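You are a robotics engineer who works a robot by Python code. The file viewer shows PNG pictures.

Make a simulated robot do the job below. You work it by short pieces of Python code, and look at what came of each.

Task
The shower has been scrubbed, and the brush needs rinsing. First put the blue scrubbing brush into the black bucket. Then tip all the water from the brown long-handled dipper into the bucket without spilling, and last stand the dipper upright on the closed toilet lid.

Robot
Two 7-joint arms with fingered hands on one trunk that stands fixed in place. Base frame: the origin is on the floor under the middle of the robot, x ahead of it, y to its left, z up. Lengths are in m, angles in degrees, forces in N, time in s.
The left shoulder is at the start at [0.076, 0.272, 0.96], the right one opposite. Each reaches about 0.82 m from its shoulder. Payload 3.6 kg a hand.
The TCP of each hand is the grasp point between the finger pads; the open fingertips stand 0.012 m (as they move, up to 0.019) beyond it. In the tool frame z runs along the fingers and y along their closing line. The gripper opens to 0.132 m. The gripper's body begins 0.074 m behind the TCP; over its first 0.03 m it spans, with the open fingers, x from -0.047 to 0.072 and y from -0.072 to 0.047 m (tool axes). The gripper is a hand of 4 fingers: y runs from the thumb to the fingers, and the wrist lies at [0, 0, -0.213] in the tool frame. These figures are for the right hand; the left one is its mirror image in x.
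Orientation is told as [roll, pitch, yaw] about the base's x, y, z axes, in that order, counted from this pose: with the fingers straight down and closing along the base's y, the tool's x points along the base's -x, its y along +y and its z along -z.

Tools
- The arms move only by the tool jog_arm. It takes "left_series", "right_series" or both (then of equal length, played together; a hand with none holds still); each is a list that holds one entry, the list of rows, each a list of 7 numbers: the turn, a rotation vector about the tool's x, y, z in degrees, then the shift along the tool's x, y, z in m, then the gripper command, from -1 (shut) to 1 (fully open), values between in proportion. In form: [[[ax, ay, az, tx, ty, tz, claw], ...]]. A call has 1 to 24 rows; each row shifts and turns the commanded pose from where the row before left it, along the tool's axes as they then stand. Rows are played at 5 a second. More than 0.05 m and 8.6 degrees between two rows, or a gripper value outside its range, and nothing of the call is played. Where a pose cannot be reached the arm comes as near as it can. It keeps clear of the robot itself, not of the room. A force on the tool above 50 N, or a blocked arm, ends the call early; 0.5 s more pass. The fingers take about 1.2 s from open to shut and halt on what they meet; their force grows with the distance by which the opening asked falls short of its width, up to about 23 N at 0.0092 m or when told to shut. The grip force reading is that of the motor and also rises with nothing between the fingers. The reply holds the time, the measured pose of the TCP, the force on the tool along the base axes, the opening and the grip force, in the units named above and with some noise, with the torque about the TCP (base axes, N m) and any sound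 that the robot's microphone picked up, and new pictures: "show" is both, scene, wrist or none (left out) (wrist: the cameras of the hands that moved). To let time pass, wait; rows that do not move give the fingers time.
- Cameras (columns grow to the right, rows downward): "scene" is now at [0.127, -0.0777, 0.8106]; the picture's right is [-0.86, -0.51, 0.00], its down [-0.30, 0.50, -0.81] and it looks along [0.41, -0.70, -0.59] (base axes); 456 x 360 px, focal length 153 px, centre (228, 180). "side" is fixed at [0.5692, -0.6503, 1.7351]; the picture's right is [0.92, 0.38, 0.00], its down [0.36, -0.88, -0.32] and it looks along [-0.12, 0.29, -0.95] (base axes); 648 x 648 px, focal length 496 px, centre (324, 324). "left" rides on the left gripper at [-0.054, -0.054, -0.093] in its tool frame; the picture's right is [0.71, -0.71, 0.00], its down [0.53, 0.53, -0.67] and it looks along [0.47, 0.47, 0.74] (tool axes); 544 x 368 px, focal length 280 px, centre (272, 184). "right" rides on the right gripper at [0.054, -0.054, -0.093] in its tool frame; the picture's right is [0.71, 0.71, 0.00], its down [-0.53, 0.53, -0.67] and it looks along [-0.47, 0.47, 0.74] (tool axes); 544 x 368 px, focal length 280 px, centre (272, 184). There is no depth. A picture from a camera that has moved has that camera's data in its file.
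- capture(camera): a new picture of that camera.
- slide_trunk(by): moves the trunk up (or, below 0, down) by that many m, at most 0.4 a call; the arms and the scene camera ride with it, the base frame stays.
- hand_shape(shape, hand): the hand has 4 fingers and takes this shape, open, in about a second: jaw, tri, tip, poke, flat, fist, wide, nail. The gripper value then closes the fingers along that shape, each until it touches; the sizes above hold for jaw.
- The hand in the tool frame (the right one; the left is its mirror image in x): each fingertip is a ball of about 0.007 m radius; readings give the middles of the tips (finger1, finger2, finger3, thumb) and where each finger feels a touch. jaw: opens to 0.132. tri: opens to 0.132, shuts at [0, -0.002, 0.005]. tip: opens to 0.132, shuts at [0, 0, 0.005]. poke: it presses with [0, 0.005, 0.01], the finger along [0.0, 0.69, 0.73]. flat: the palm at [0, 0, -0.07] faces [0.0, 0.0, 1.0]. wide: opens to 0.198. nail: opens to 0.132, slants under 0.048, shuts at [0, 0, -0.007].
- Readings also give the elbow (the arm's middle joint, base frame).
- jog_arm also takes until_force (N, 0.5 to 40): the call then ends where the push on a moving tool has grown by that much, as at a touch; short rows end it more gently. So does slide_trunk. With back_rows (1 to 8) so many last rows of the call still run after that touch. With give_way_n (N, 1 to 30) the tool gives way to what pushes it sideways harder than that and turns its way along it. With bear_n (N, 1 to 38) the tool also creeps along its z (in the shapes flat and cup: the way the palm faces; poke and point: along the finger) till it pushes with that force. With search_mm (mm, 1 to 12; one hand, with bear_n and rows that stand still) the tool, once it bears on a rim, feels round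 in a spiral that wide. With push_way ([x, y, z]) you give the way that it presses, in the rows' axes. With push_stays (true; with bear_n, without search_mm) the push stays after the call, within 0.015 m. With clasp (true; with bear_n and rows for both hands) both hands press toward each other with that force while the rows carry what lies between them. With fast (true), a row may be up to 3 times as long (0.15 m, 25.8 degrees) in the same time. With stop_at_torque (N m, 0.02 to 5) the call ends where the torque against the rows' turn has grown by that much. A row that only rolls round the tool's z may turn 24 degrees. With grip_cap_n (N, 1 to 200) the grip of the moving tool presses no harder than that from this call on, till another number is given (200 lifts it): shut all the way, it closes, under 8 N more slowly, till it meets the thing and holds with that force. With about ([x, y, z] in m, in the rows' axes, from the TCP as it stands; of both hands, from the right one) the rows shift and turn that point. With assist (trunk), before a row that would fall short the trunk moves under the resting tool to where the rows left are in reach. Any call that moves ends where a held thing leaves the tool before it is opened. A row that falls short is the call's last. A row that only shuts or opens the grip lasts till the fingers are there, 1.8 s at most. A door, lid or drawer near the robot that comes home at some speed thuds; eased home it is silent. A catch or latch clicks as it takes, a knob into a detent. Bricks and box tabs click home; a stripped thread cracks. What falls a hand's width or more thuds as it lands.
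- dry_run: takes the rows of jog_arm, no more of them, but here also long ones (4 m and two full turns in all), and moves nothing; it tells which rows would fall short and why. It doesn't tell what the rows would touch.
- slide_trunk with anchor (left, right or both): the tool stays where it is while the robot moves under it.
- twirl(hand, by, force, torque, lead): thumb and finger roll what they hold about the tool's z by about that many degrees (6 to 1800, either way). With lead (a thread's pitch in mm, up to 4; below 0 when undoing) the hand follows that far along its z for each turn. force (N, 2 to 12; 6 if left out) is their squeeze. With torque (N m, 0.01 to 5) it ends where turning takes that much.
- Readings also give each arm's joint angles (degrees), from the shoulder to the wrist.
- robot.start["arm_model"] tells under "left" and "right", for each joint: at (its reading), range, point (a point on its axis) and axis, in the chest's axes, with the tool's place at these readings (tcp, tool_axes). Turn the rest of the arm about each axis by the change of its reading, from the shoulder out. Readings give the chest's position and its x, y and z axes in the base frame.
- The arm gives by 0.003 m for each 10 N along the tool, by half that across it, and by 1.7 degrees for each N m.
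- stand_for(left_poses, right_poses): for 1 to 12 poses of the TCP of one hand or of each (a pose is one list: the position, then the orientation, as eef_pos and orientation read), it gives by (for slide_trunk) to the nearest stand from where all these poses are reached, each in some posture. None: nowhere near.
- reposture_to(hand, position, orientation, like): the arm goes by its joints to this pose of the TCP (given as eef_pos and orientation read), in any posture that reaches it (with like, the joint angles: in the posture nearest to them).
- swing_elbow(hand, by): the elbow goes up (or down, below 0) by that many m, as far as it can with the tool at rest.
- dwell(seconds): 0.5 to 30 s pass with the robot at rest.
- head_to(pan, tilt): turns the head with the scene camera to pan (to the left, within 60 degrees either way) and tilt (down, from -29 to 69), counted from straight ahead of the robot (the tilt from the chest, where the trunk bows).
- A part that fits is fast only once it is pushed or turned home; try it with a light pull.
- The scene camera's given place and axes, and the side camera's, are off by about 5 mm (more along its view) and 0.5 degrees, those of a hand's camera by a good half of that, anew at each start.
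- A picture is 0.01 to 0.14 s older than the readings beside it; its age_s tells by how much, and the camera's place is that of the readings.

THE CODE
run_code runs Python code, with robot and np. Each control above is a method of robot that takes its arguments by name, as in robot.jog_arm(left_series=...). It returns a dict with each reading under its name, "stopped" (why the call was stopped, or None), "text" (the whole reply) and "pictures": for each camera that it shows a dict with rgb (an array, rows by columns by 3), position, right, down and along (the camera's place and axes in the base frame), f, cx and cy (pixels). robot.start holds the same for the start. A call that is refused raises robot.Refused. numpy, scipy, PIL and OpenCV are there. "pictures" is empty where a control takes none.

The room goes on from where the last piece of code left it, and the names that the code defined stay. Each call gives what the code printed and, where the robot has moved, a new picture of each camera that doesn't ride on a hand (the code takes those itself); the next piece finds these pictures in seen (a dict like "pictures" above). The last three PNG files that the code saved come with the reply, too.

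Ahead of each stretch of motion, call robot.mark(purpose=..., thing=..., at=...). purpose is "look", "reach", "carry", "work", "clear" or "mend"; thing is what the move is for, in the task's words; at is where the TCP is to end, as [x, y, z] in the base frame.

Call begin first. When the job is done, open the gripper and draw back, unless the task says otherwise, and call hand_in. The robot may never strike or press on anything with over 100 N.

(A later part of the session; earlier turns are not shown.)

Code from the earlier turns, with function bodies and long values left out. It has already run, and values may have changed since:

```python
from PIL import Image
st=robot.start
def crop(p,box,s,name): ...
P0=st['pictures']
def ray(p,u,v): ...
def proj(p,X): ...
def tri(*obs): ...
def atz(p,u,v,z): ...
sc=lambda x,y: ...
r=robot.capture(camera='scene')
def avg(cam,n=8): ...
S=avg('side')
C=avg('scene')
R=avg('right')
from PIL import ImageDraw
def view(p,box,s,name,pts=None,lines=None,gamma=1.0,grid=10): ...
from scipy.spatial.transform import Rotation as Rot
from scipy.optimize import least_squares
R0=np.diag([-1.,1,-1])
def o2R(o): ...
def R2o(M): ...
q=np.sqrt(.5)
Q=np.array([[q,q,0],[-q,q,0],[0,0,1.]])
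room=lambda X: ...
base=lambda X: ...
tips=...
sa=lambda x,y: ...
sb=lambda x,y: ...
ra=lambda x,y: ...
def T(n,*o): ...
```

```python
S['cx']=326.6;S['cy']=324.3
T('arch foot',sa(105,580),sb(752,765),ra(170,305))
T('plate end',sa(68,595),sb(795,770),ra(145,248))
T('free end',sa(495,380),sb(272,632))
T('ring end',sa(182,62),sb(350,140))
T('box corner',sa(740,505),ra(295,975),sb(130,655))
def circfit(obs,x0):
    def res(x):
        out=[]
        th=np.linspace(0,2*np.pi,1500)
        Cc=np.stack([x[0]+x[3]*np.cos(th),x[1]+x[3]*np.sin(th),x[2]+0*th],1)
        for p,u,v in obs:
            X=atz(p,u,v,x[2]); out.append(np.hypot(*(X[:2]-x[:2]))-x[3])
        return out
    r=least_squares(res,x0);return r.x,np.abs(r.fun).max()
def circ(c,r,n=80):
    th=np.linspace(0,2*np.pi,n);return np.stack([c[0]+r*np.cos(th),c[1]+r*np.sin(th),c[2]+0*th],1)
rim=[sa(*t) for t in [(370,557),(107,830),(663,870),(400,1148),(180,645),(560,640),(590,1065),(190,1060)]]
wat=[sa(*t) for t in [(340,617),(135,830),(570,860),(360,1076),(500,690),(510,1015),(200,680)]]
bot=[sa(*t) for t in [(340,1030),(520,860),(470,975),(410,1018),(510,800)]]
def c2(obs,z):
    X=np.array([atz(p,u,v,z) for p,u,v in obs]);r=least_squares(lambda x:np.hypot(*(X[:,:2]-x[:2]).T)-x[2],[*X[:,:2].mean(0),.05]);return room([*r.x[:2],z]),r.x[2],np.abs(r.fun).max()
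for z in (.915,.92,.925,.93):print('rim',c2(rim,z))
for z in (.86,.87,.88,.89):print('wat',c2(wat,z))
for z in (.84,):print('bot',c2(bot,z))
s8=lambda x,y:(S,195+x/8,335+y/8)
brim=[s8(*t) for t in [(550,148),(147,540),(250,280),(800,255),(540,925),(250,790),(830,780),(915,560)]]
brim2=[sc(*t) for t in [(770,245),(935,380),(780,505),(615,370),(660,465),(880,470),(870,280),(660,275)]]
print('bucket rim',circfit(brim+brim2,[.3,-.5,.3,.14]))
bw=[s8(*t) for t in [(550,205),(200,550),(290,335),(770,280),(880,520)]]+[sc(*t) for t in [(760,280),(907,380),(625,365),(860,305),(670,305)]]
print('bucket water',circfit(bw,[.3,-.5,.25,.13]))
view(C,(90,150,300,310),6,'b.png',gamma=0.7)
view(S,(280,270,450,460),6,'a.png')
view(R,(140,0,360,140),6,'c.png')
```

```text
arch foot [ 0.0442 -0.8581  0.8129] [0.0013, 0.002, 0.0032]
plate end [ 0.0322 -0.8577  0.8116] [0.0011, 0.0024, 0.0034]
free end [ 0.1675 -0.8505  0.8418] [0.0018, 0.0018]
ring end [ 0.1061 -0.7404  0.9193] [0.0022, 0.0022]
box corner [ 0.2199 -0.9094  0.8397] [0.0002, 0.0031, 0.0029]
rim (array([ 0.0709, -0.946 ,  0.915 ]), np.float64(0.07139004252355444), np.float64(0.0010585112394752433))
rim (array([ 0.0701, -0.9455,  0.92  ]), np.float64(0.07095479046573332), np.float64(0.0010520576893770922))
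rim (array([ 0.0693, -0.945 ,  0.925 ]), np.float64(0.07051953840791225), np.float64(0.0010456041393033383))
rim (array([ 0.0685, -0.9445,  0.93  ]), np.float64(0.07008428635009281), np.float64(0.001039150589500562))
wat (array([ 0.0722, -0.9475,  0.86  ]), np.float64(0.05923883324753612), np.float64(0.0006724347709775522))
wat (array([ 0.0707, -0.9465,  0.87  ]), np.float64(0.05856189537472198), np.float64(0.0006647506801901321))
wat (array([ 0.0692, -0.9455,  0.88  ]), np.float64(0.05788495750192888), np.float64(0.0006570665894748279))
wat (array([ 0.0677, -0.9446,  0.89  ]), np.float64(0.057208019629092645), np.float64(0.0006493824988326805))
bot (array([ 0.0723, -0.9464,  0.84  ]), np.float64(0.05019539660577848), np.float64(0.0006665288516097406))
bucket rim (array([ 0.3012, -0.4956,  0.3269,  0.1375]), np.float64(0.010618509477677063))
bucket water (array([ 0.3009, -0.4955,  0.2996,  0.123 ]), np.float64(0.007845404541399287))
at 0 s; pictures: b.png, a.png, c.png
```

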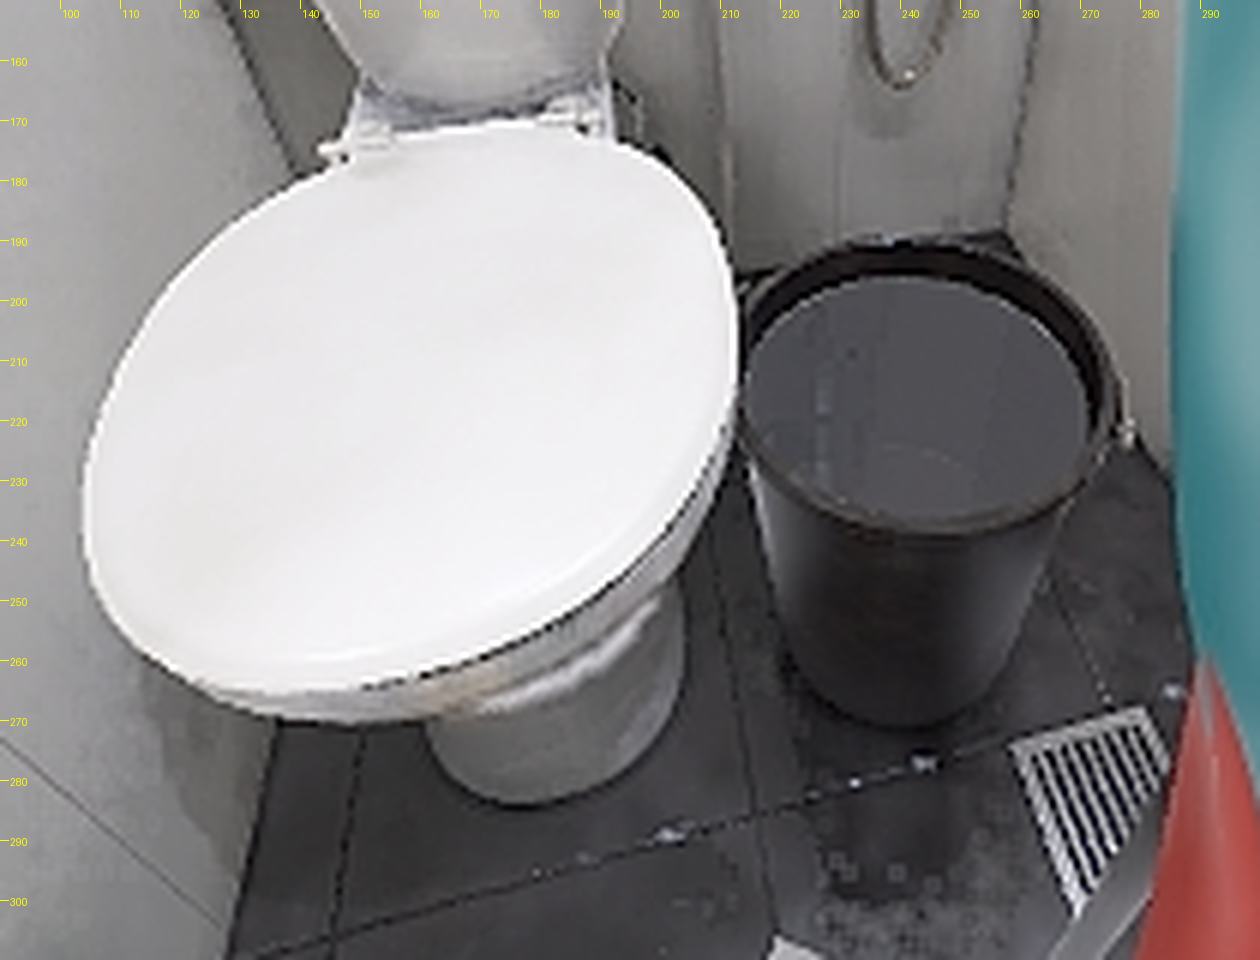

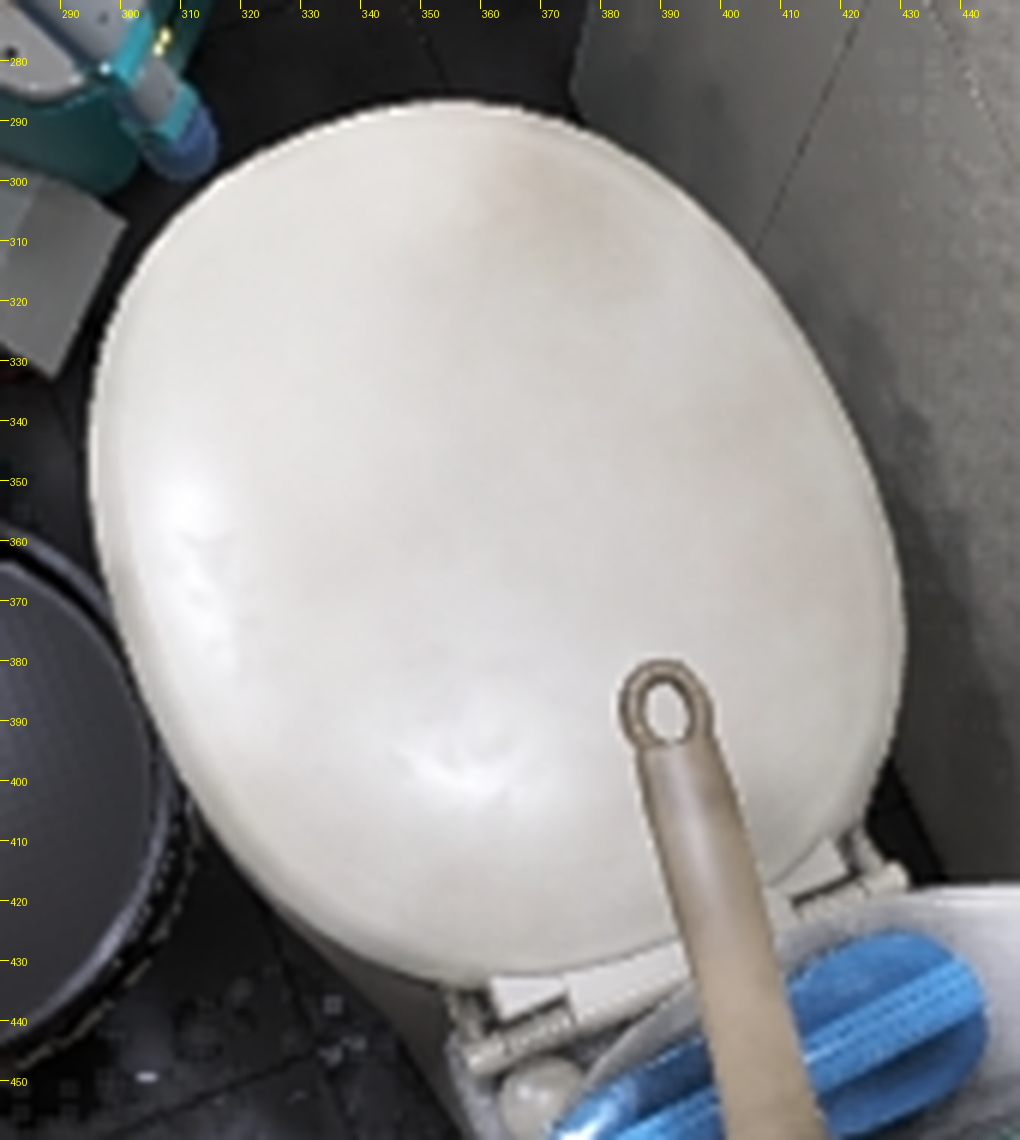

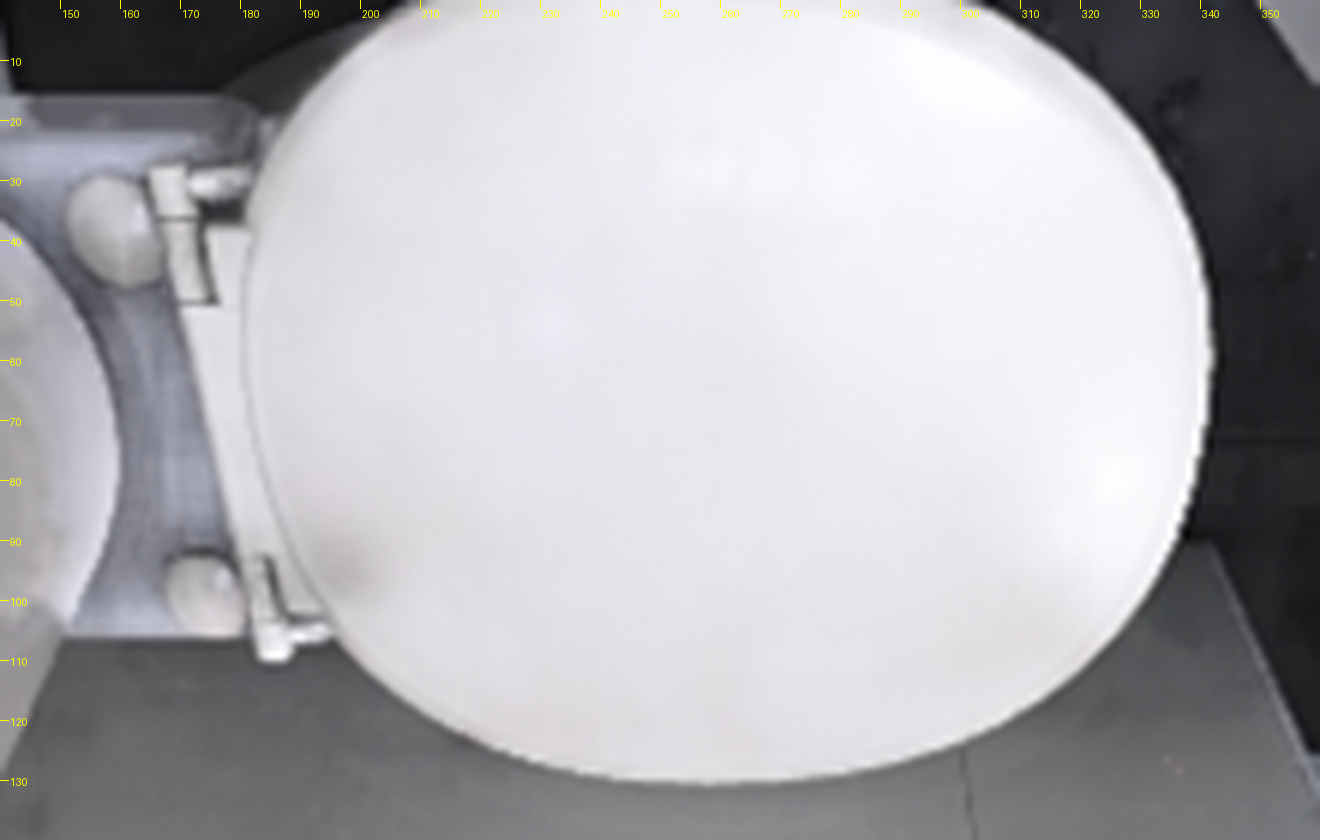

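```python
l1=[(S,280+x/6,270+y/6) for x,y in [(450,99),(300,133),(170,222),(105,335),(89,440),(110,600),(190,790),(300,915),(420,980),(600,135),(750,255),(860,440),(906,630),(880,780)]]
l2=[(R,140+x/6,y/6) for x,y in [(1213,350),(1185,530),(1080,680),(900,765),(700,785),(500,750),(360,665),(270,520),(243,330),(290,110),(1000,18),(1150,140)]]
l3=[(C,90+x/6,150+y/6) for x,y in [(83,490),(110,370),(200,250),(320,172),(640,148),(720,230),(738,340),(715,450),(620,580),(480,655),(330,690),(200,680),(110,600)]]
import matplotlib
matplotlib.use('Agg')
import matplotlib.pyplot as plt
fig,ax=plt.subplots(1,3,figsize=(15,6))
for a,z in zip(ax,(.42,.435,.45)):
    for L,c in((l1,'r'),(l2,'g'),(l3,'b')):
        X=room([atz(*o,z) for o in L]);a.plot(X[:,0],X[:,1],c+'.')
    a.set_aspect(1);a.set_title(str(z));a.grid()
plt.savefig('a.png')
for n,uv in dict(wallL1=(262,570),wallL2=(355,850),wallL3=(450,1150),wallR=(752,575),cab=(725,385),baseC=(580,663),baseC2=(330,568)).items():
    print(n,room(atz(S,uv[0]/2,uv[1]/2,0)))
print('corner',room(atz(C,257.5,189,0)), room(atz(C,213,195,0)))
print('bucket',room([.3012,-.4956,.327]))
print('tank front',[room(atz(*sa(*t),.785)) for t in [(110,480),(230,400),(320,330),(450,288),(600,290),(800,335),(5,700)]])
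print('box front',[room(atz(*sa(*t),.815)) for t in [(140,675),(90,730),(480,550),(690,480)]])
print('plate',[room(atz(*sa(*t),.812)) for t in [(58,575),(130,490),(220,440),(320,370),(420,330),(470,345),(510,420),(480,490),(360,545),(200,620),(120,640),(75,615)]])
print('bar',[room(atz(*sa(*t),.843)) for t in [(482,357),(503,402),(325,435),(338,480),(232,485),(240,528)]])
print('dip handle',[room(atz(*sa(*t),.92)) for t in [(158,150),(236,140),(185,290),(280,270),(215,410),(305,385),(240,510),(335,495),(247,575),(355,555)]])
```

```text
Traceback (most recent call last):
  File "code7", line 5, in <module>
    import matplotlib
ModuleNotFoundError: No module named 'matplotlib'
at 0 s; pictures: none, as the robot has not moved
```

```python
im=Image.new('RGB',(1500,600),'white');d=ImageDraw.Draw(im)
for i,z in enumerate((.42,.435,.45)):
    for L,c in((l1,'red'),(l2,'green'),(l3,'blue')):
        X=room([atz(*o,z) for o in L]);print(z,c,X[:,:2].min(0),X[:,:2].max(0))
        for x in X:
            u=i*500+100+x[0]*1100;v=-(x[1]+.3)*1100;d.ellipse([u-2,v-2,u+2,v+2],fill=c)
im.save('a.png')
for n,uv in dict(wallL1=(262,570),wallL2=(355,850),wallL3=(450,1150),wallR=(752,575),cab=(725,385),baseC=(580,663),baseC2=(330,568)).items():
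    print(n,room(atz(S,uv[0]/2,uv[1]/2,0)))
print('corner',room(atz(C,257.5,189,0)), room(atz(C,213,195,0)))
print('bucket',room([.3012,-.4956,.327]))
print('tank front',room([atz(*sa(*t),.785) for t in [(110,480),(230,400),(320,330),(450,288),(600,290),(800,335),(5,700)]]))
print('box front',room([atz(*sa(*t),.815) for t in [(140,675),(90,730),(480,550),(690,480)]]))
print('plate',room([atz(*sa(*t),.812) for t in [(58,575),(130,490),(220,440),(320,370),(420,330),(470,345),(510,420),(480,490),(360,545),(200,620),(120,640),(75,615)]]))
print('bar',room([atz(*sa(*t),.843) for t in [(482,357),(503,402),(325,435),(338,480),(232,485),(240,528)]]))
print('dip handle',room([atz(*sa(*t),.92) for t in [(158,150),(236,140),(185,290),(280,270),(215,410),(305,385),(240,510),(335,495),(247,575),(355,555)]]))
```

```text
0.42 red [-0.0089 -0.7525] [ 0.3374 -0.3666]
0.42 green [ 0.0149 -0.7825] [ 0.3445 -0.3695]
0.42 blue [-0.0135 -0.7677] [ 0.3392 -0.3709]
0.435 red [-0.0094 -0.7538] [ 0.3329 -0.3723]
0.435 green [ 0.0125 -0.7777] [ 0.3354 -0.3732]
0.435 blue [-0.0116 -0.7438] [ 0.3275 -0.3622]
0.45 red [-0.01  -0.755] [ 0.3284 -0.378 ]
0.45 green [ 0.0101 -0.773 ] [ 0.3263 -0.3768]
0.45 blue [-0.0098 -0.7198] [ 0.3158 -0.3535]
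wallL1 [-0.4592  0.1065  0.    ]
wallL2 [-0.4498 -0.4643  0.    ]
wallL3 [-0.4483 -0.9701  0.    ]
wallR [ 0.3946 -0.2572  0.    ]
cab [0.5153 0.1436 0.    ]
baseC [ 0.0311 -0.2961  0.    ]
baseC2 [-0.3389  0.0613  0.    ]
corner [-0.4488 -1.0425  0.    ] [-0.0756 -1.0596  0.    ]
bucket [-0.1375 -0.5634  0.327 ]
tank front [[ 0.0596 -0.8311  0.785 ]
 [ 0.1044 -0.8233  0.785 ]
 [ 0.1397 -0.8145  0.785 ]
 [ 0.1834 -0.8183  0.785 ]
 [ 0.227  -0.837   0.785 ]
 [ 0.2787 -0.8736  0.785 ]
 [ 0.0035 -0.8781  0.785 ]]
box front [[ 0.0411 -0.8863  0.815 ]
 [ 0.0212 -0.8947  0.815 ]
 [ 0.1495 -0.8927  0.815 ]
 [ 0.2169 -0.8986  0.815 ]]
plate [[ 0.0306 -0.8512  0.812 ]
 [ 0.0607 -0.837   0.812 ]
 [ 0.0919 -0.834   0.812 ]
 [ 0.1289 -0.8267  0.812 ]
 [ 0.1624 -0.8275  0.812 ]
 [ 0.1745 -0.8374  0.812 ]
 [ 0.1757 -0.8622  0.812 ]
 [ 0.158  -0.8772  0.812 ]
 [ 0.1177 -0.8778  0.812 ]
 [ 0.0643 -0.8791  0.812 ]
 [ 0.04   -0.8752  0.812 ]
 [ 0.0306 -0.8636  0.812 ]]
bar [[ 0.1685 -0.8427  0.843 ]
 [ 0.1683 -0.8568  0.843 ]
 [ 0.1159 -0.8454  0.843 ]
 [ 0.1139 -0.8584  0.843 ]
 [ 0.0847 -0.8479  0.843 ]
 [ 0.0817 -0.8597  0.843 ]]
dip handle [[ 0.0917 -0.76    0.92  ]
 [ 0.1127 -0.7657  0.92  ]
 [ 0.0825 -0.7976  0.92  ]
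 [ 0.1087 -0.8026  0.92  ]
 [ 0.0766 -0.8297  0.92  ]
 [ 0.1017 -0.8329  0.92  ]
 [ 0.0717 -0.8558  0.92  ]
 [ 0.0967 -0.8619  0.92  ]
 [ 0.0663 -0.8715  0.92  ]
 [ 0.0949 -0.8778  0.92  ]]
at 0 s; pictures: a.png
```

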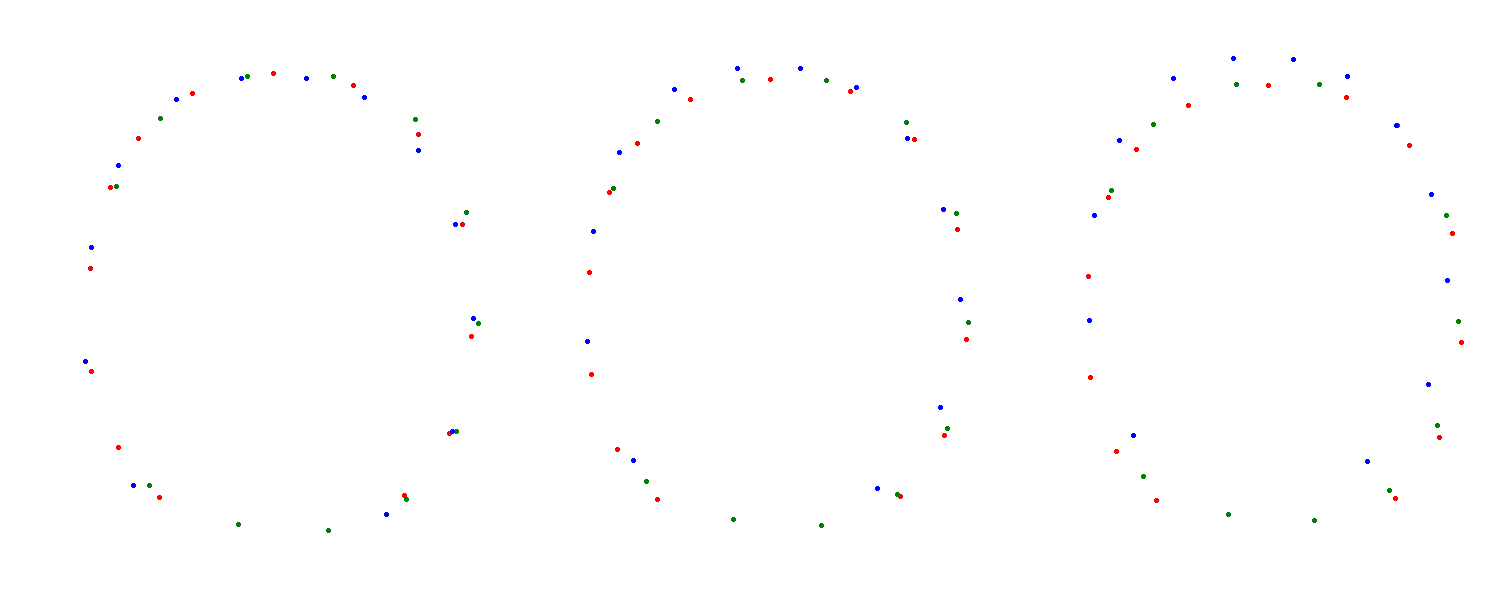

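```python
AM=st['arm_model']['right']
at=np.array(AM['at']);rng=np.array(AM['range']);PT=np.array(AM['point']);AX=np.array(AM['axis']);AX/=np.linalg.norm(AX,axis=1)[:,None]
TA=np.array(AM['tool_axes']).T
def fk(qd,chest):
    cp,cR=chest
    M=np.eye(3);t=np.zeros(3);pts=[]
    for i in range(7):
        pts.append(M@PT[i]+t)
        Ri=Rot.from_rotvec(AX[i]*np.radians(qd[i]-at[i])).as_matrix()
        t=M@(PT[i]-Ri@PT[i])+t;M=M@Ri
    return cp+cR@(M@np.array(AM['tcp'])+t),cR@M@TA,cp+np.array(pts)@cR.T
def chest_of(r): return np.array(r['chest position']),np.array(r['chest axes']).T
ch0=chest_of(st)
p,M,pts=fk(at,ch0);print(p,R2o(M));print(room(pts))
print('upper',np.linalg.norm(PT[3]-PT[1]),'fore',np.linalg.norm(PT[5]-PT[3]),'hand',np.linalg.norm(np.array(AM['tcp'])-PT[5]))
# finger geometry from the hand camera: thumb lies in tool plane x=0, finger1 in y=0
Mr=o2R(st['right_orientation']);pr=np.array(st['right_eef_pos'])
def tool_ray(u,v):
    o,d=ray(R,u,v);return Mr.T@(o-pr),Mr.T@d
for n,(u,v) in dict(k3=(217/2,120/2),k2=(208/2,265/2),tip=(200/2,90/2),base=(255/2,700/2)).items():
    o,d=tool_ray(u,v);s=(0.007-o[0])/d[0];print(n,o+s*d)
Ml=o2R(st['left_orientation']);pl=np.array(st['left_eef_pos'])
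for n,(x,y) in dict(k2=(240,340),k3=(183,437),tip=(165,480),base=(340,215)).items():
    o,d=ray(S,330+x/8,y/8);o=Ml.T@(o-pl);d=Ml.T@d;s=(-0.007-o[1])/d[1];print('L',n,o+s*d)
import inspect
print([a for a in dir(robot) if not a.startswith('_')])
```

```text
[ 0.3661 -0.4056  1.0689] [-0.0157  0.0113  0.0509]
[[-0.111  -0.1909  0.9289]
 [-0.1431 -0.2384  0.9655]
 [-0.1882 -0.3039  1.0148]
 [-0.2685 -0.4641  1.1431]
 [-0.2001 -0.5043  1.1984]
 [-0.0278 -0.5458  1.2818]
 [-0.0279 -0.5457  1.2268]]
upper 0.3133501715333821 fore 0.28945666342304166 hand 0.2128558197466069
k3 [ 0.007  -0.0659 -0.0192]
k2 [ 0.007  -0.0565 -0.0427]
tip [ 0.007  -0.0696 -0.0159]
base [ 0.007  -0.037  -0.0787]
L k2 [ 0.0587 -0.007  -0.0409]
L k3 [ 0.0694 -0.007  -0.0142]
L tip [ 0.0728 -0.007  -0.0023]
L base [ 0.0408 -0.007  -0.0746]
['Refused', 'start']
at 0 s; pictures: none, as the robot has not moved
```

```python
def atB(p,u,v,B):
    o,d=ray(p,u,v);o=room(o);d=room(d);return o+d*(B-o[1])/d[1]
for n,t in dict(free_top=(275,620),free_bot=(275,645),post_l=(382,700),post_r=(412,700),post_top=(400,615),post_bot=(412,760),mid_top=(520,612),mid_bot=(470,640),b2=(620,632),b2b=(610,655),b3=(700,680),foot=(750,760),plate_top=(560,762),plate_bot=(560,795),ground=(560,868)).items():
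    print(n,atB(*sb(*t),-0.851))
def ik(p,M,chest,q0,w=0.002):
    def res(x):
        pp,MM,_=fk(x,chest)
        return np.r_[(pp-p)*100,Rot.from_matrix(MM@M.T).as_rotvec()*20,(x-q0)*w]
    r=least_squares(res,np.clip(q0,rng[:,0]+.01,rng[:,1]-.01),bounds=(rng[:,0],rng[:,1]))
    return r.x,np.linalg.norm(r.fun[:6])
def hand(az,tilt,cam):
    """az: heading of tool z in room frame (deg from +A, ccw); tilt down; cam: angle of camera round z (0 up, 90 = to the hand's right, 180 down)"""
    a,t,c=np.radians([az,tilt,cam])
    z=np.array([np.cos(a)*np.cos(t),np.sin(a)*np.cos(t),-np.sin(t)])
    up=np.array([np.cos(a)*np.sin(t),np.sin(a)*np.sin(t),np.cos(t)])
    rt=np.cross(z,up)
    cv=np.cos(c)*up+np.sin(c)*rt      # camera direction = (x-y)/sqrt2
    e=np.cross(z,cv)                   # (x+y)/sqrt2
    x=(cv+e)*q;y=(e-cv)*q
    return Q.T@np.stack([x,y,z],1)
M0=Mr;p0=pr
for cam in (0,90,180,270):
    M=hand(-90,8,cam)
    ang=np.degrees(Rot.from_matrix(M0.T@M).magnitude())
    # follow the path
    qq=at.copy()
    rv=Rot.from_matrix(M0.T@M).as_rotvec();pe=base([.12,-.70,.85])
    worst=0
    for s in np.linspace(0,1,15)[1:]:
        qq,e=ik(p0+(pe-p0)*s,M0@Rot.from_rotvec(rv*s).as_matrix(),ch0,qq);worst=max(worst,e)
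    print(cam,round(ang),qq.round(),round(worst,3),room(fk(qq,ch0)[2][3]))
    qq,e=ik(base([.12,-.85,.843]),M,ch0,qq);print('   ',qq.round(),round(e,3),room(fk(qq,ch0)[2][3]))
```

```text
free_top [ 0.1643 -0.851   0.8439]
free_bot [ 0.166  -0.851   0.8385]
post_l [ 0.1418 -0.851   0.8265]
post_r [ 0.1338 -0.851   0.8265]
post_top [ 0.1316 -0.851   0.8455]
post_bot [ 0.1377 -0.851   0.8126]
mid_top [ 0.0996 -0.851   0.8466]
mid_bot [ 0.1146 -0.851   0.8402]
b2 [ 0.0735 -0.851   0.8425]
b2b [ 0.0774 -0.851   0.8372]
b3 [ 0.0535 -0.851   0.8317]
foot [ 0.0429 -0.851   0.8128]
plate_top [ 0.0971 -0.851   0.8122]
plate_bot [ 0.099  -0.851   0.8043]
ground [ 0.1033 -0.851   0.7863]
0 115 [ 131.   53. -146.  117.   38.  -91.  -77.] 0.0 [-0.0479 -0.5023  1.115 ]
    [ 121.   56. -147.   87.   31.  -67.  -86.] 0.001 [-0.0599 -0.5289  1.0707]
90 82 [ 126.   59. -137.  118.   33.  -95.    7.] 0.0 [-0.0716 -0.521   1.0942]
    [ 118.   60. -140.   87.   28.  -69.   -1.] 0.001 [-0.0765 -0.5375  1.0592]
180 116 [ 119.   64. -128.  118.   29.  -99.   90.] 0.001 [-0.0932 -0.5365  1.0695]
    [ 113.   64. -130.   88.   24.  -72.   83.] 0.001 [-0.096  -0.5469  1.0416]
270 180 [ 132.   52. -147.  117.   38.  -90. -166.] 0.0 [-0.0441 -0.4991  1.1177]
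    [ 120.   56. -147.   88.   28.  -68. -172.] 1.136 [-0.0603 -0.5309  1.0663]
at 0 s; pictures: none, as the robot has not moved
```

```python
from scipy.spatial.transform import Slerp
from scipy.spatial import cKDTree
def claw(w): return float(np.clip(-1+2*w/0.132,-1,1))
def rows_from(path,p,M):
    rows=[]
    for pp,MM,c in path:
        rv=np.degrees(Rot.from_matrix(M.T@MM).as_rotvec());t=M.T@(pp-p)
        rows.append([*map(float,rv),*map(float,t),float(c)]);p,M=pp,MM
    return rows
def bez(P,s):
    P=[np.array(x,float) for x in P]
    while len(P)>1:P=[a+(b-a)*s for a,b in zip(P[:-1],P[1:])]
    return P[0]
def slerp(Ma,Mb,s): return Ma@Rot.from_rotvec(Rot.from_matrix(Ma.T@Mb).as_rotvec()*s).as_matrix()
def ease(s,a=.25):
    s=np.clip(s,0,1);v=1/(1-a)
    return v*s*s/(2*a) if s<a else (1-v*(1-s)**2/(2*a) if s>1-a else v*(s-a/2))
def hand_pts(w):
    r=w/2+.007;out=[]
    f=(r-.007)/(.066)
    prof=[(.033,-.083),(.034+.024*f,-.038-.004*f),(.016+.052*f,-.014),(r,.005+.006*np.sin(np.pi*f))]
    for dx,dy in((1,0),(0,1),(-1,0),(0,-1)):
        for (a,b),(c,d) in zip(prof[:-1],prof[1:]):
            for s in np.linspace(0,1,5):
                rr=a+(c-a)*s;out.append([dx*rr,dy*rr,b+(d-b)*s,.008])
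        out.append([dx*.03,dy*.03,-.09,.015])
    for z in(-.1,-.12,-.14,-.16):out.append([0,0,z,.035])
    out.append([0,0,-.213,.065]);out.append([.058,-.058,-.1,.02]);out.append([.04,-.04,-.11,.012])
    return np.array(out)
def seg(a,b,n=20):return np.linspace(a,b,n)
obs={}
hd=np.array([.025,.135,0]);hd/=np.linalg.norm(hd);hn=np.array([hd[1],-hd[0],0])
obs['dhandle']=np.vstack([seg([.081,-.875,.915],[.106,-.74,.919],40)+hn*.013*np.cos(t)+np.array([0,0,.009*np.sin(t)]) for t in np.linspace(0,6.28,12)])
obs['cup']=np.vstack([circ([.07,-.9455,z],.052+(z-.84)/.082*.019) for z in np.linspace(.84,.922,12)])
obs['tank']=np.array([[a,b,z] for a in np.arange(0,.37,.01) for b in np.arange(-1.03,-.80,.01) for z in(.785,.76,.72) if b<-.813-2.2*(a-.16)**2])
obs['boxes']=np.array([[a,b,z] for a in np.arange(.02,.23,.005) for b in (-.887,-.9) for z in np.arange(.79,.841,.005)])
obs['caddy']=np.array([[a,b,z] for a in np.arange(-.33,-.02,.01) for b in (-.89,) for z in np.arange(.7,1.5,.01)])
obs['lid']=np.array([[a,b,z] for a in np.arange(-.01,.34,.01) for b in np.arange(-.78,-.36,.01) for z in(.44,.40) if ((a-.163)/.175)**2+((b+.575)/.21)**2<1.05])
obs['bucket']=circ([-.1375,-.5634,.33],.133,150)
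obs['wallL']=np.array([[-.44,b,z] for b in np.arange(-1,.2,.02) for z in np.arange(.2,1.5,.02)])
obs['wallR']=np.array([[.39,b,z] for b in np.arange(-1,-.2,.02) for z in np.arange(.2,1.5,.02)])
def clear(path,q0=None,chest=None,extra=None):
    out={k:(9,-1) for k in obs};trees={k:cKDTree(v) for k,v in obs.items()};qs=[]
    for i,(p,M,c) in enumerate(path):
        H=hand_pts((c+1)/2*.132)
        if extra is not None:H=np.vstack([H,extra])
        X=room(p+H[:,:3]@M.T);rad=H[:,3]
        if q0 is not None:
            q0,e=ik(p,M,chest,q0);pts=room(fk(q0,chest)[2]);qs.append((q0.round(),round(e,2),pts[3].round(2)))
            L=np.vstack([seg(pts[1],pts[3],8),seg(pts[3],pts[5],8)]);X=np.vstack([X,L]);rad=np.r_[rad,[.065]*16]
        for k,t in trees.items():
            d=(t.query(X)[0]-rad).min()
            if d<out[k][0]:out[k]=(round(float(d),3),i)
    return out,qs
cmd=[p0.copy(),o2R([0,0,0])]
Mb=hand(-90,6,90)
n=15;path=[]
for i in range(1,n+1):
    s=ease(i/n)
    path.append((base(bez([room(p0),[.06,-.56,.93],[.102,-.60,.868],[.102,-.745,.854]],s)),slerp(cmd[1],Mb,ease(min(1,i/(n-2)),.15)),1+(claw(.032)-1)*min(1,i/8)))
rows=rows_from(path,*cmd);print(np.array(rows))
o,qs=clear(path,at.copy(),ch0);print(o)
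for x in qs:print(x)
print(robot.dry_run(right_series=[rows])['text'])
```

```text
[[ 1.3783 -1.3783 -0.     -0.0025  0.0019  0.0048  0.8106]
 [ 4.1314 -4.1314 -0.     -0.0072  0.0057  0.0142  0.6212]
 [ 5.3753 -5.3753 -0.     -0.0102  0.0102  0.0226  0.4318]
 [ 5.3753 -5.3753 -0.     -0.0114  0.0146  0.0289  0.2424]
 [ 5.3753 -5.3753 -0.     -0.0101  0.0151  0.0285  0.053 ]
 [ 5.3753 -5.3753 -0.     -0.0085  0.0137  0.0262 -0.1364]
 [ 5.3753 -5.3753 -0.     -0.0074  0.0118  0.0247 -0.3258]
 [ 5.3753 -5.3753  0.     -0.0066  0.0096  0.0241 -0.5152]
 [ 5.3753 -5.3753  0.     -0.0059  0.0074  0.0246 -0.5152]
 [ 5.3753 -5.3753  0.     -0.0051  0.0053  0.0261 -0.5152]
 [ 5.3753 -5.3753 -0.     -0.004   0.0035  0.0286 -0.5152]
 [ 4.1314 -4.1314  0.     -0.0021  0.0022  0.0294 -0.5152]
 [ 1.3783 -1.3783 -0.     -0.0004  0.0013  0.0233 -0.5152]
 [ 0.      0.      0.     -0.      0.0004  0.0149 -0.5152]
 [ 0.      0.      0.     -0.     -0.      0.0051 -0.5152]]
{'dhandle': (0.03, 14), 'cup': (0.12, 14), 'tank': (0.077, 14), 'boxes': (0.126, 14), 'caddy': (0.169, 14), 'lid': (0.371, 14), 'bucket': (0.492, 14), 'wallL': (0.102, 2), 'wallR': (0.223, 12)}
(array([ 168.,   91., -122.,   95.,  126., -114.,  -58.]), np.float64(0.0), array([-0.27, -0.46,  1.14]))
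(array([ 169.,   92., -122.,  101.,  121., -110.,  -55.]), np.float64(0.0), array([-0.27, -0.46,  1.14]))
(array([ 168.,   92., -123.,  109.,  115., -104.,  -51.]), np.float64(0.0), array([-0.27, -0.47,  1.14]))
(array([ 166.,   91., -124.,  117.,  107.,  -98.,  -45.]), np.float64(0.0), array([-0.27, -0.47,  1.14]))
(array([ 163.,   89., -126.,  123.,   99.,  -92.,  -38.]), np.float64(0.0), array([-0.25, -0.47,  1.14]))
(array([ 159.,   85., -127.,  128.,   89.,  -88.,  -30.]), np.float64(0.0), array([-0.24, -0.48,  1.15]))
(array([ 155.,   81., -129.,  131.,   78.,  -86.,  -21.]), np.float64(0.0), array([-0.21, -0.48,  1.15]))
(array([ 150.,   77., -131.,  132.,   68.,  -86.,  -13.]), np.float64(0.0), array([-0.18, -0.49,  1.15]))
(array([ 144.,   72., -133.,  132.,   57.,  -88.,   -6.]), np.float64(0.0), array([-0.15, -0.5 ,  1.15]))
(array([ 139.,   68., -136.,  130.,   48.,  -91.,    0.]), np.float64(0.0), array([-0.13, -0.5 ,  1.14]))
(array([ 134.,   64., -139.,  126.,   39.,  -93.,    5.]), np.float64(0.0), array([-0.1 , -0.51,  1.12]))
(array([ 130.,   62., -141.,  121.,   33.,  -94.,    7.]), np.float64(0.0), array([-0.09, -0.52,  1.11]))
(array([ 128.,   61., -143.,  116.,   30.,  -92.,    7.]), np.float64(0.0), array([-0.09, -0.52,  1.1 ]))
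(array([ 127.,   61., -143.,  114.,   29.,  -90.,    7.]), np.float64(0.0), array([-0.09, -0.52,  1.1 ]))
(array([ 127.,   62., -143.,  113.,   28.,  -89.,    7.]), np.float64(0.0), array([-0.09, -0.52,  1.09]))
every row is in reach
right fingertips at the last pose, as now bent (base frame): [[0.562, -0.49, 0.804], [0.634, -0.418, 0.804], [0.642, -0.425, 0.905], [0.569, -0.498, 0.906]]
at 0 s; pictures: scene, side
```

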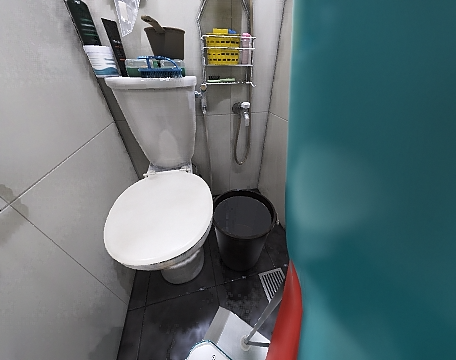

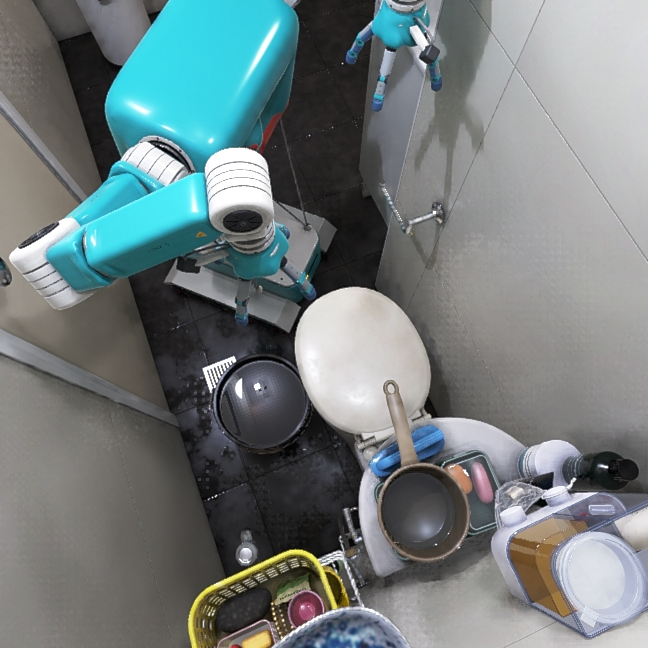

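```python
last=None
def show(r):
    print('t',r['time'],'stop',r['stopped'],'room',room(r['right_eef_pos']),'err',np.array(r['right_eef_pos'])-cmd[0],'angerr',round(np.degrees(Rot.from_matrix(cmd[1].T@o2R(r['right_orientation'])).magnitude()),2))
    for k in('right_force','right_ft_torque','right_width','right_finger_force','right_fingertips','right_joint angles'):print(' ',k,r[k])
    print('  elbow',room(r['right_elbow']),'chest',r['chest position'])
    print('\n'.join(l for l in r['text'].split('\n') if not l.startswith(('left_','right_eef','right_ori','right_force','right_ft','right_width','right_finger_force','right_fingertips','right_joint','right_elbow','chest','head','trunk','time','right_shape'))))
def go(path,**kw):
    global last
    rows=rows_from(path,*cmd)
    r=robot.jog_arm(right_series=[rows],**kw);last=r
    if r['stopped'] is None: cmd[0],cmd[1]=path[-1][0].copy(),path[-1][1].copy()
    else: cmd[0],cmd[1]=np.array(r['right_eef_pos']),o2R(r['right_orientation'])
    show(r);return r
robot.mark(purpose='reach',thing='blue scrubbing brush',at=[float(x) for x in base([.102,-.856,.843])])
r=go(path)
R1=avg('right',4);view(R1,(0,0,544,368),2,'a.png',grid=50)
```

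```text
t 4.2 stop None room [ 0.102  -0.7425  0.8559] err [-0.0018  0.0018  0.0019] angerr 0.3
  right_force [0.1, 0.4, 0.8]
  right_ft_torque [0.01, 0.01, 0.02]
  right_width 0.0318
  right_finger_force 0.1
  right_fingertips [[0.0228, 0.0003, 0.0051], [0.0001, 0.0232, 0.0055], [-0.0224, -0.0006, 0.0049], [0.0005, -0.0215, 0.005]]
  right_joint angles [115.8, 70.3, -125.1, 114.3, 21.4, -94.7, -5.4]
  elbow [-0.1295 -0.5479  1.055 ] chest [0.0392, 0.0003, 0.9299]
right joints allow a turn about the tool's z of: [290.0, -180.0]
at 4 s; pictures: scene, side, a.png
```

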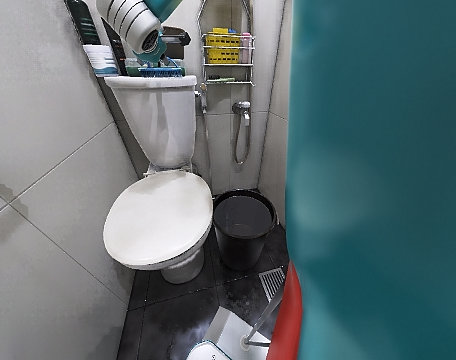

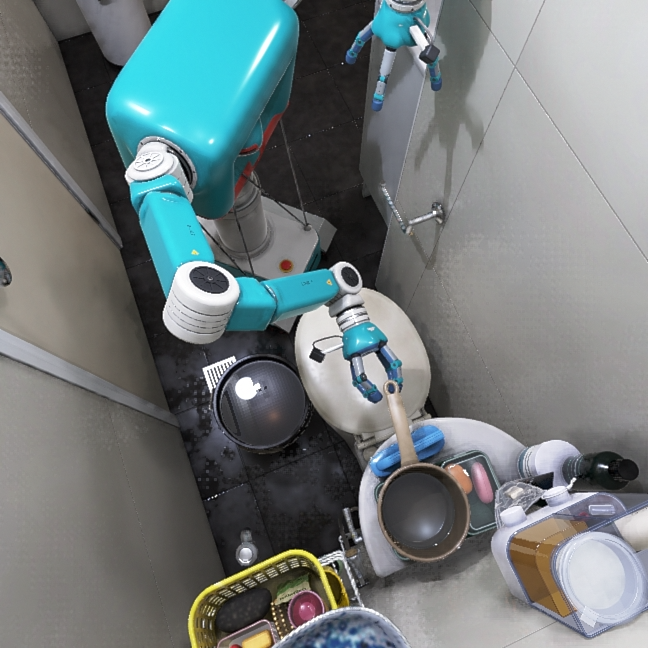

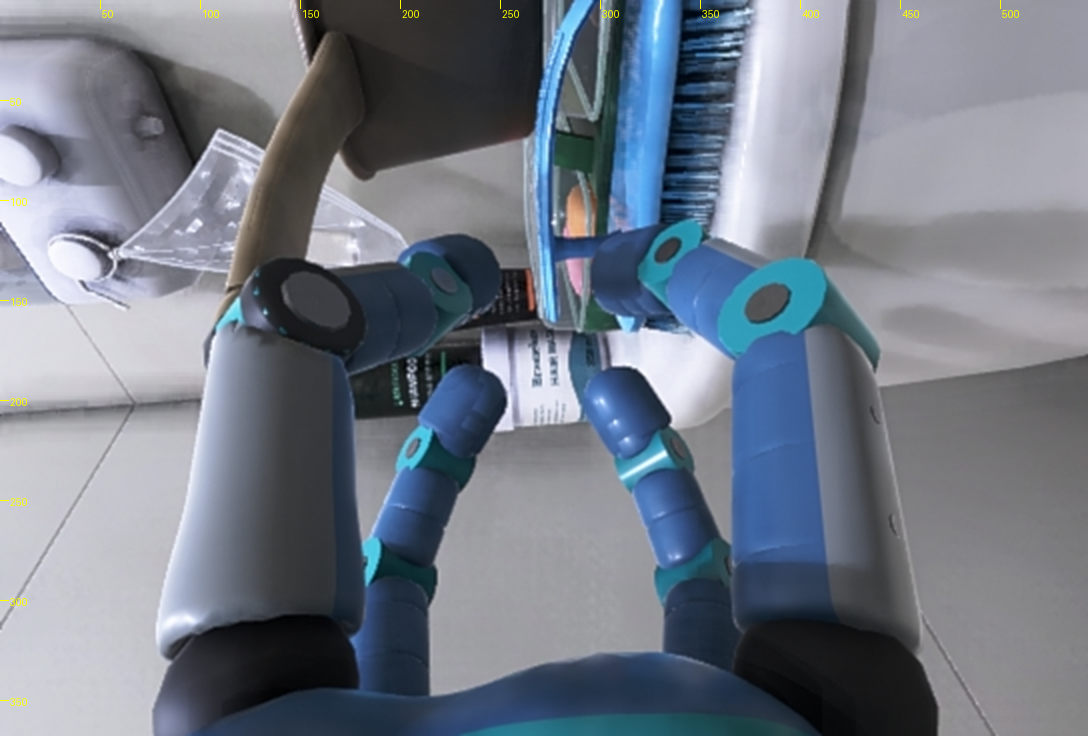

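```python
R1=avg('right',8);S1=avg('side',6);S1['cx']=S['cx'];S1['cy']=S['cy']
def tipsw(r): return [np.array(r['right_eef_pos'])+o2R(r['right_orientation'])@np.array(t) for t in r['right_fingertips']]
view(R1,(200,0,390,240),5,'a.png',pts=tipsw(last),lines=[base([[.044,-.856,.8125],[.0535,-.855,.832],[.0735,-.854,.8425],[.1,-.853,.8466],[.1316,-.852,.8455],[.166,-.85,.844]]),base([[.138,-.851,.8125],[.138,-.851,.84]])])
view(R1,(90,0,280,190),6,'b.png',gamma=.7)
view(S1,(300,300,460,490),6,'c.png',pts=tipsw(last))
print(room(R1['position']))
```

```text
[ 0.0255 -0.6531  0.864 ]
at 4 s; pictures: a.png, b.png, c.png
```

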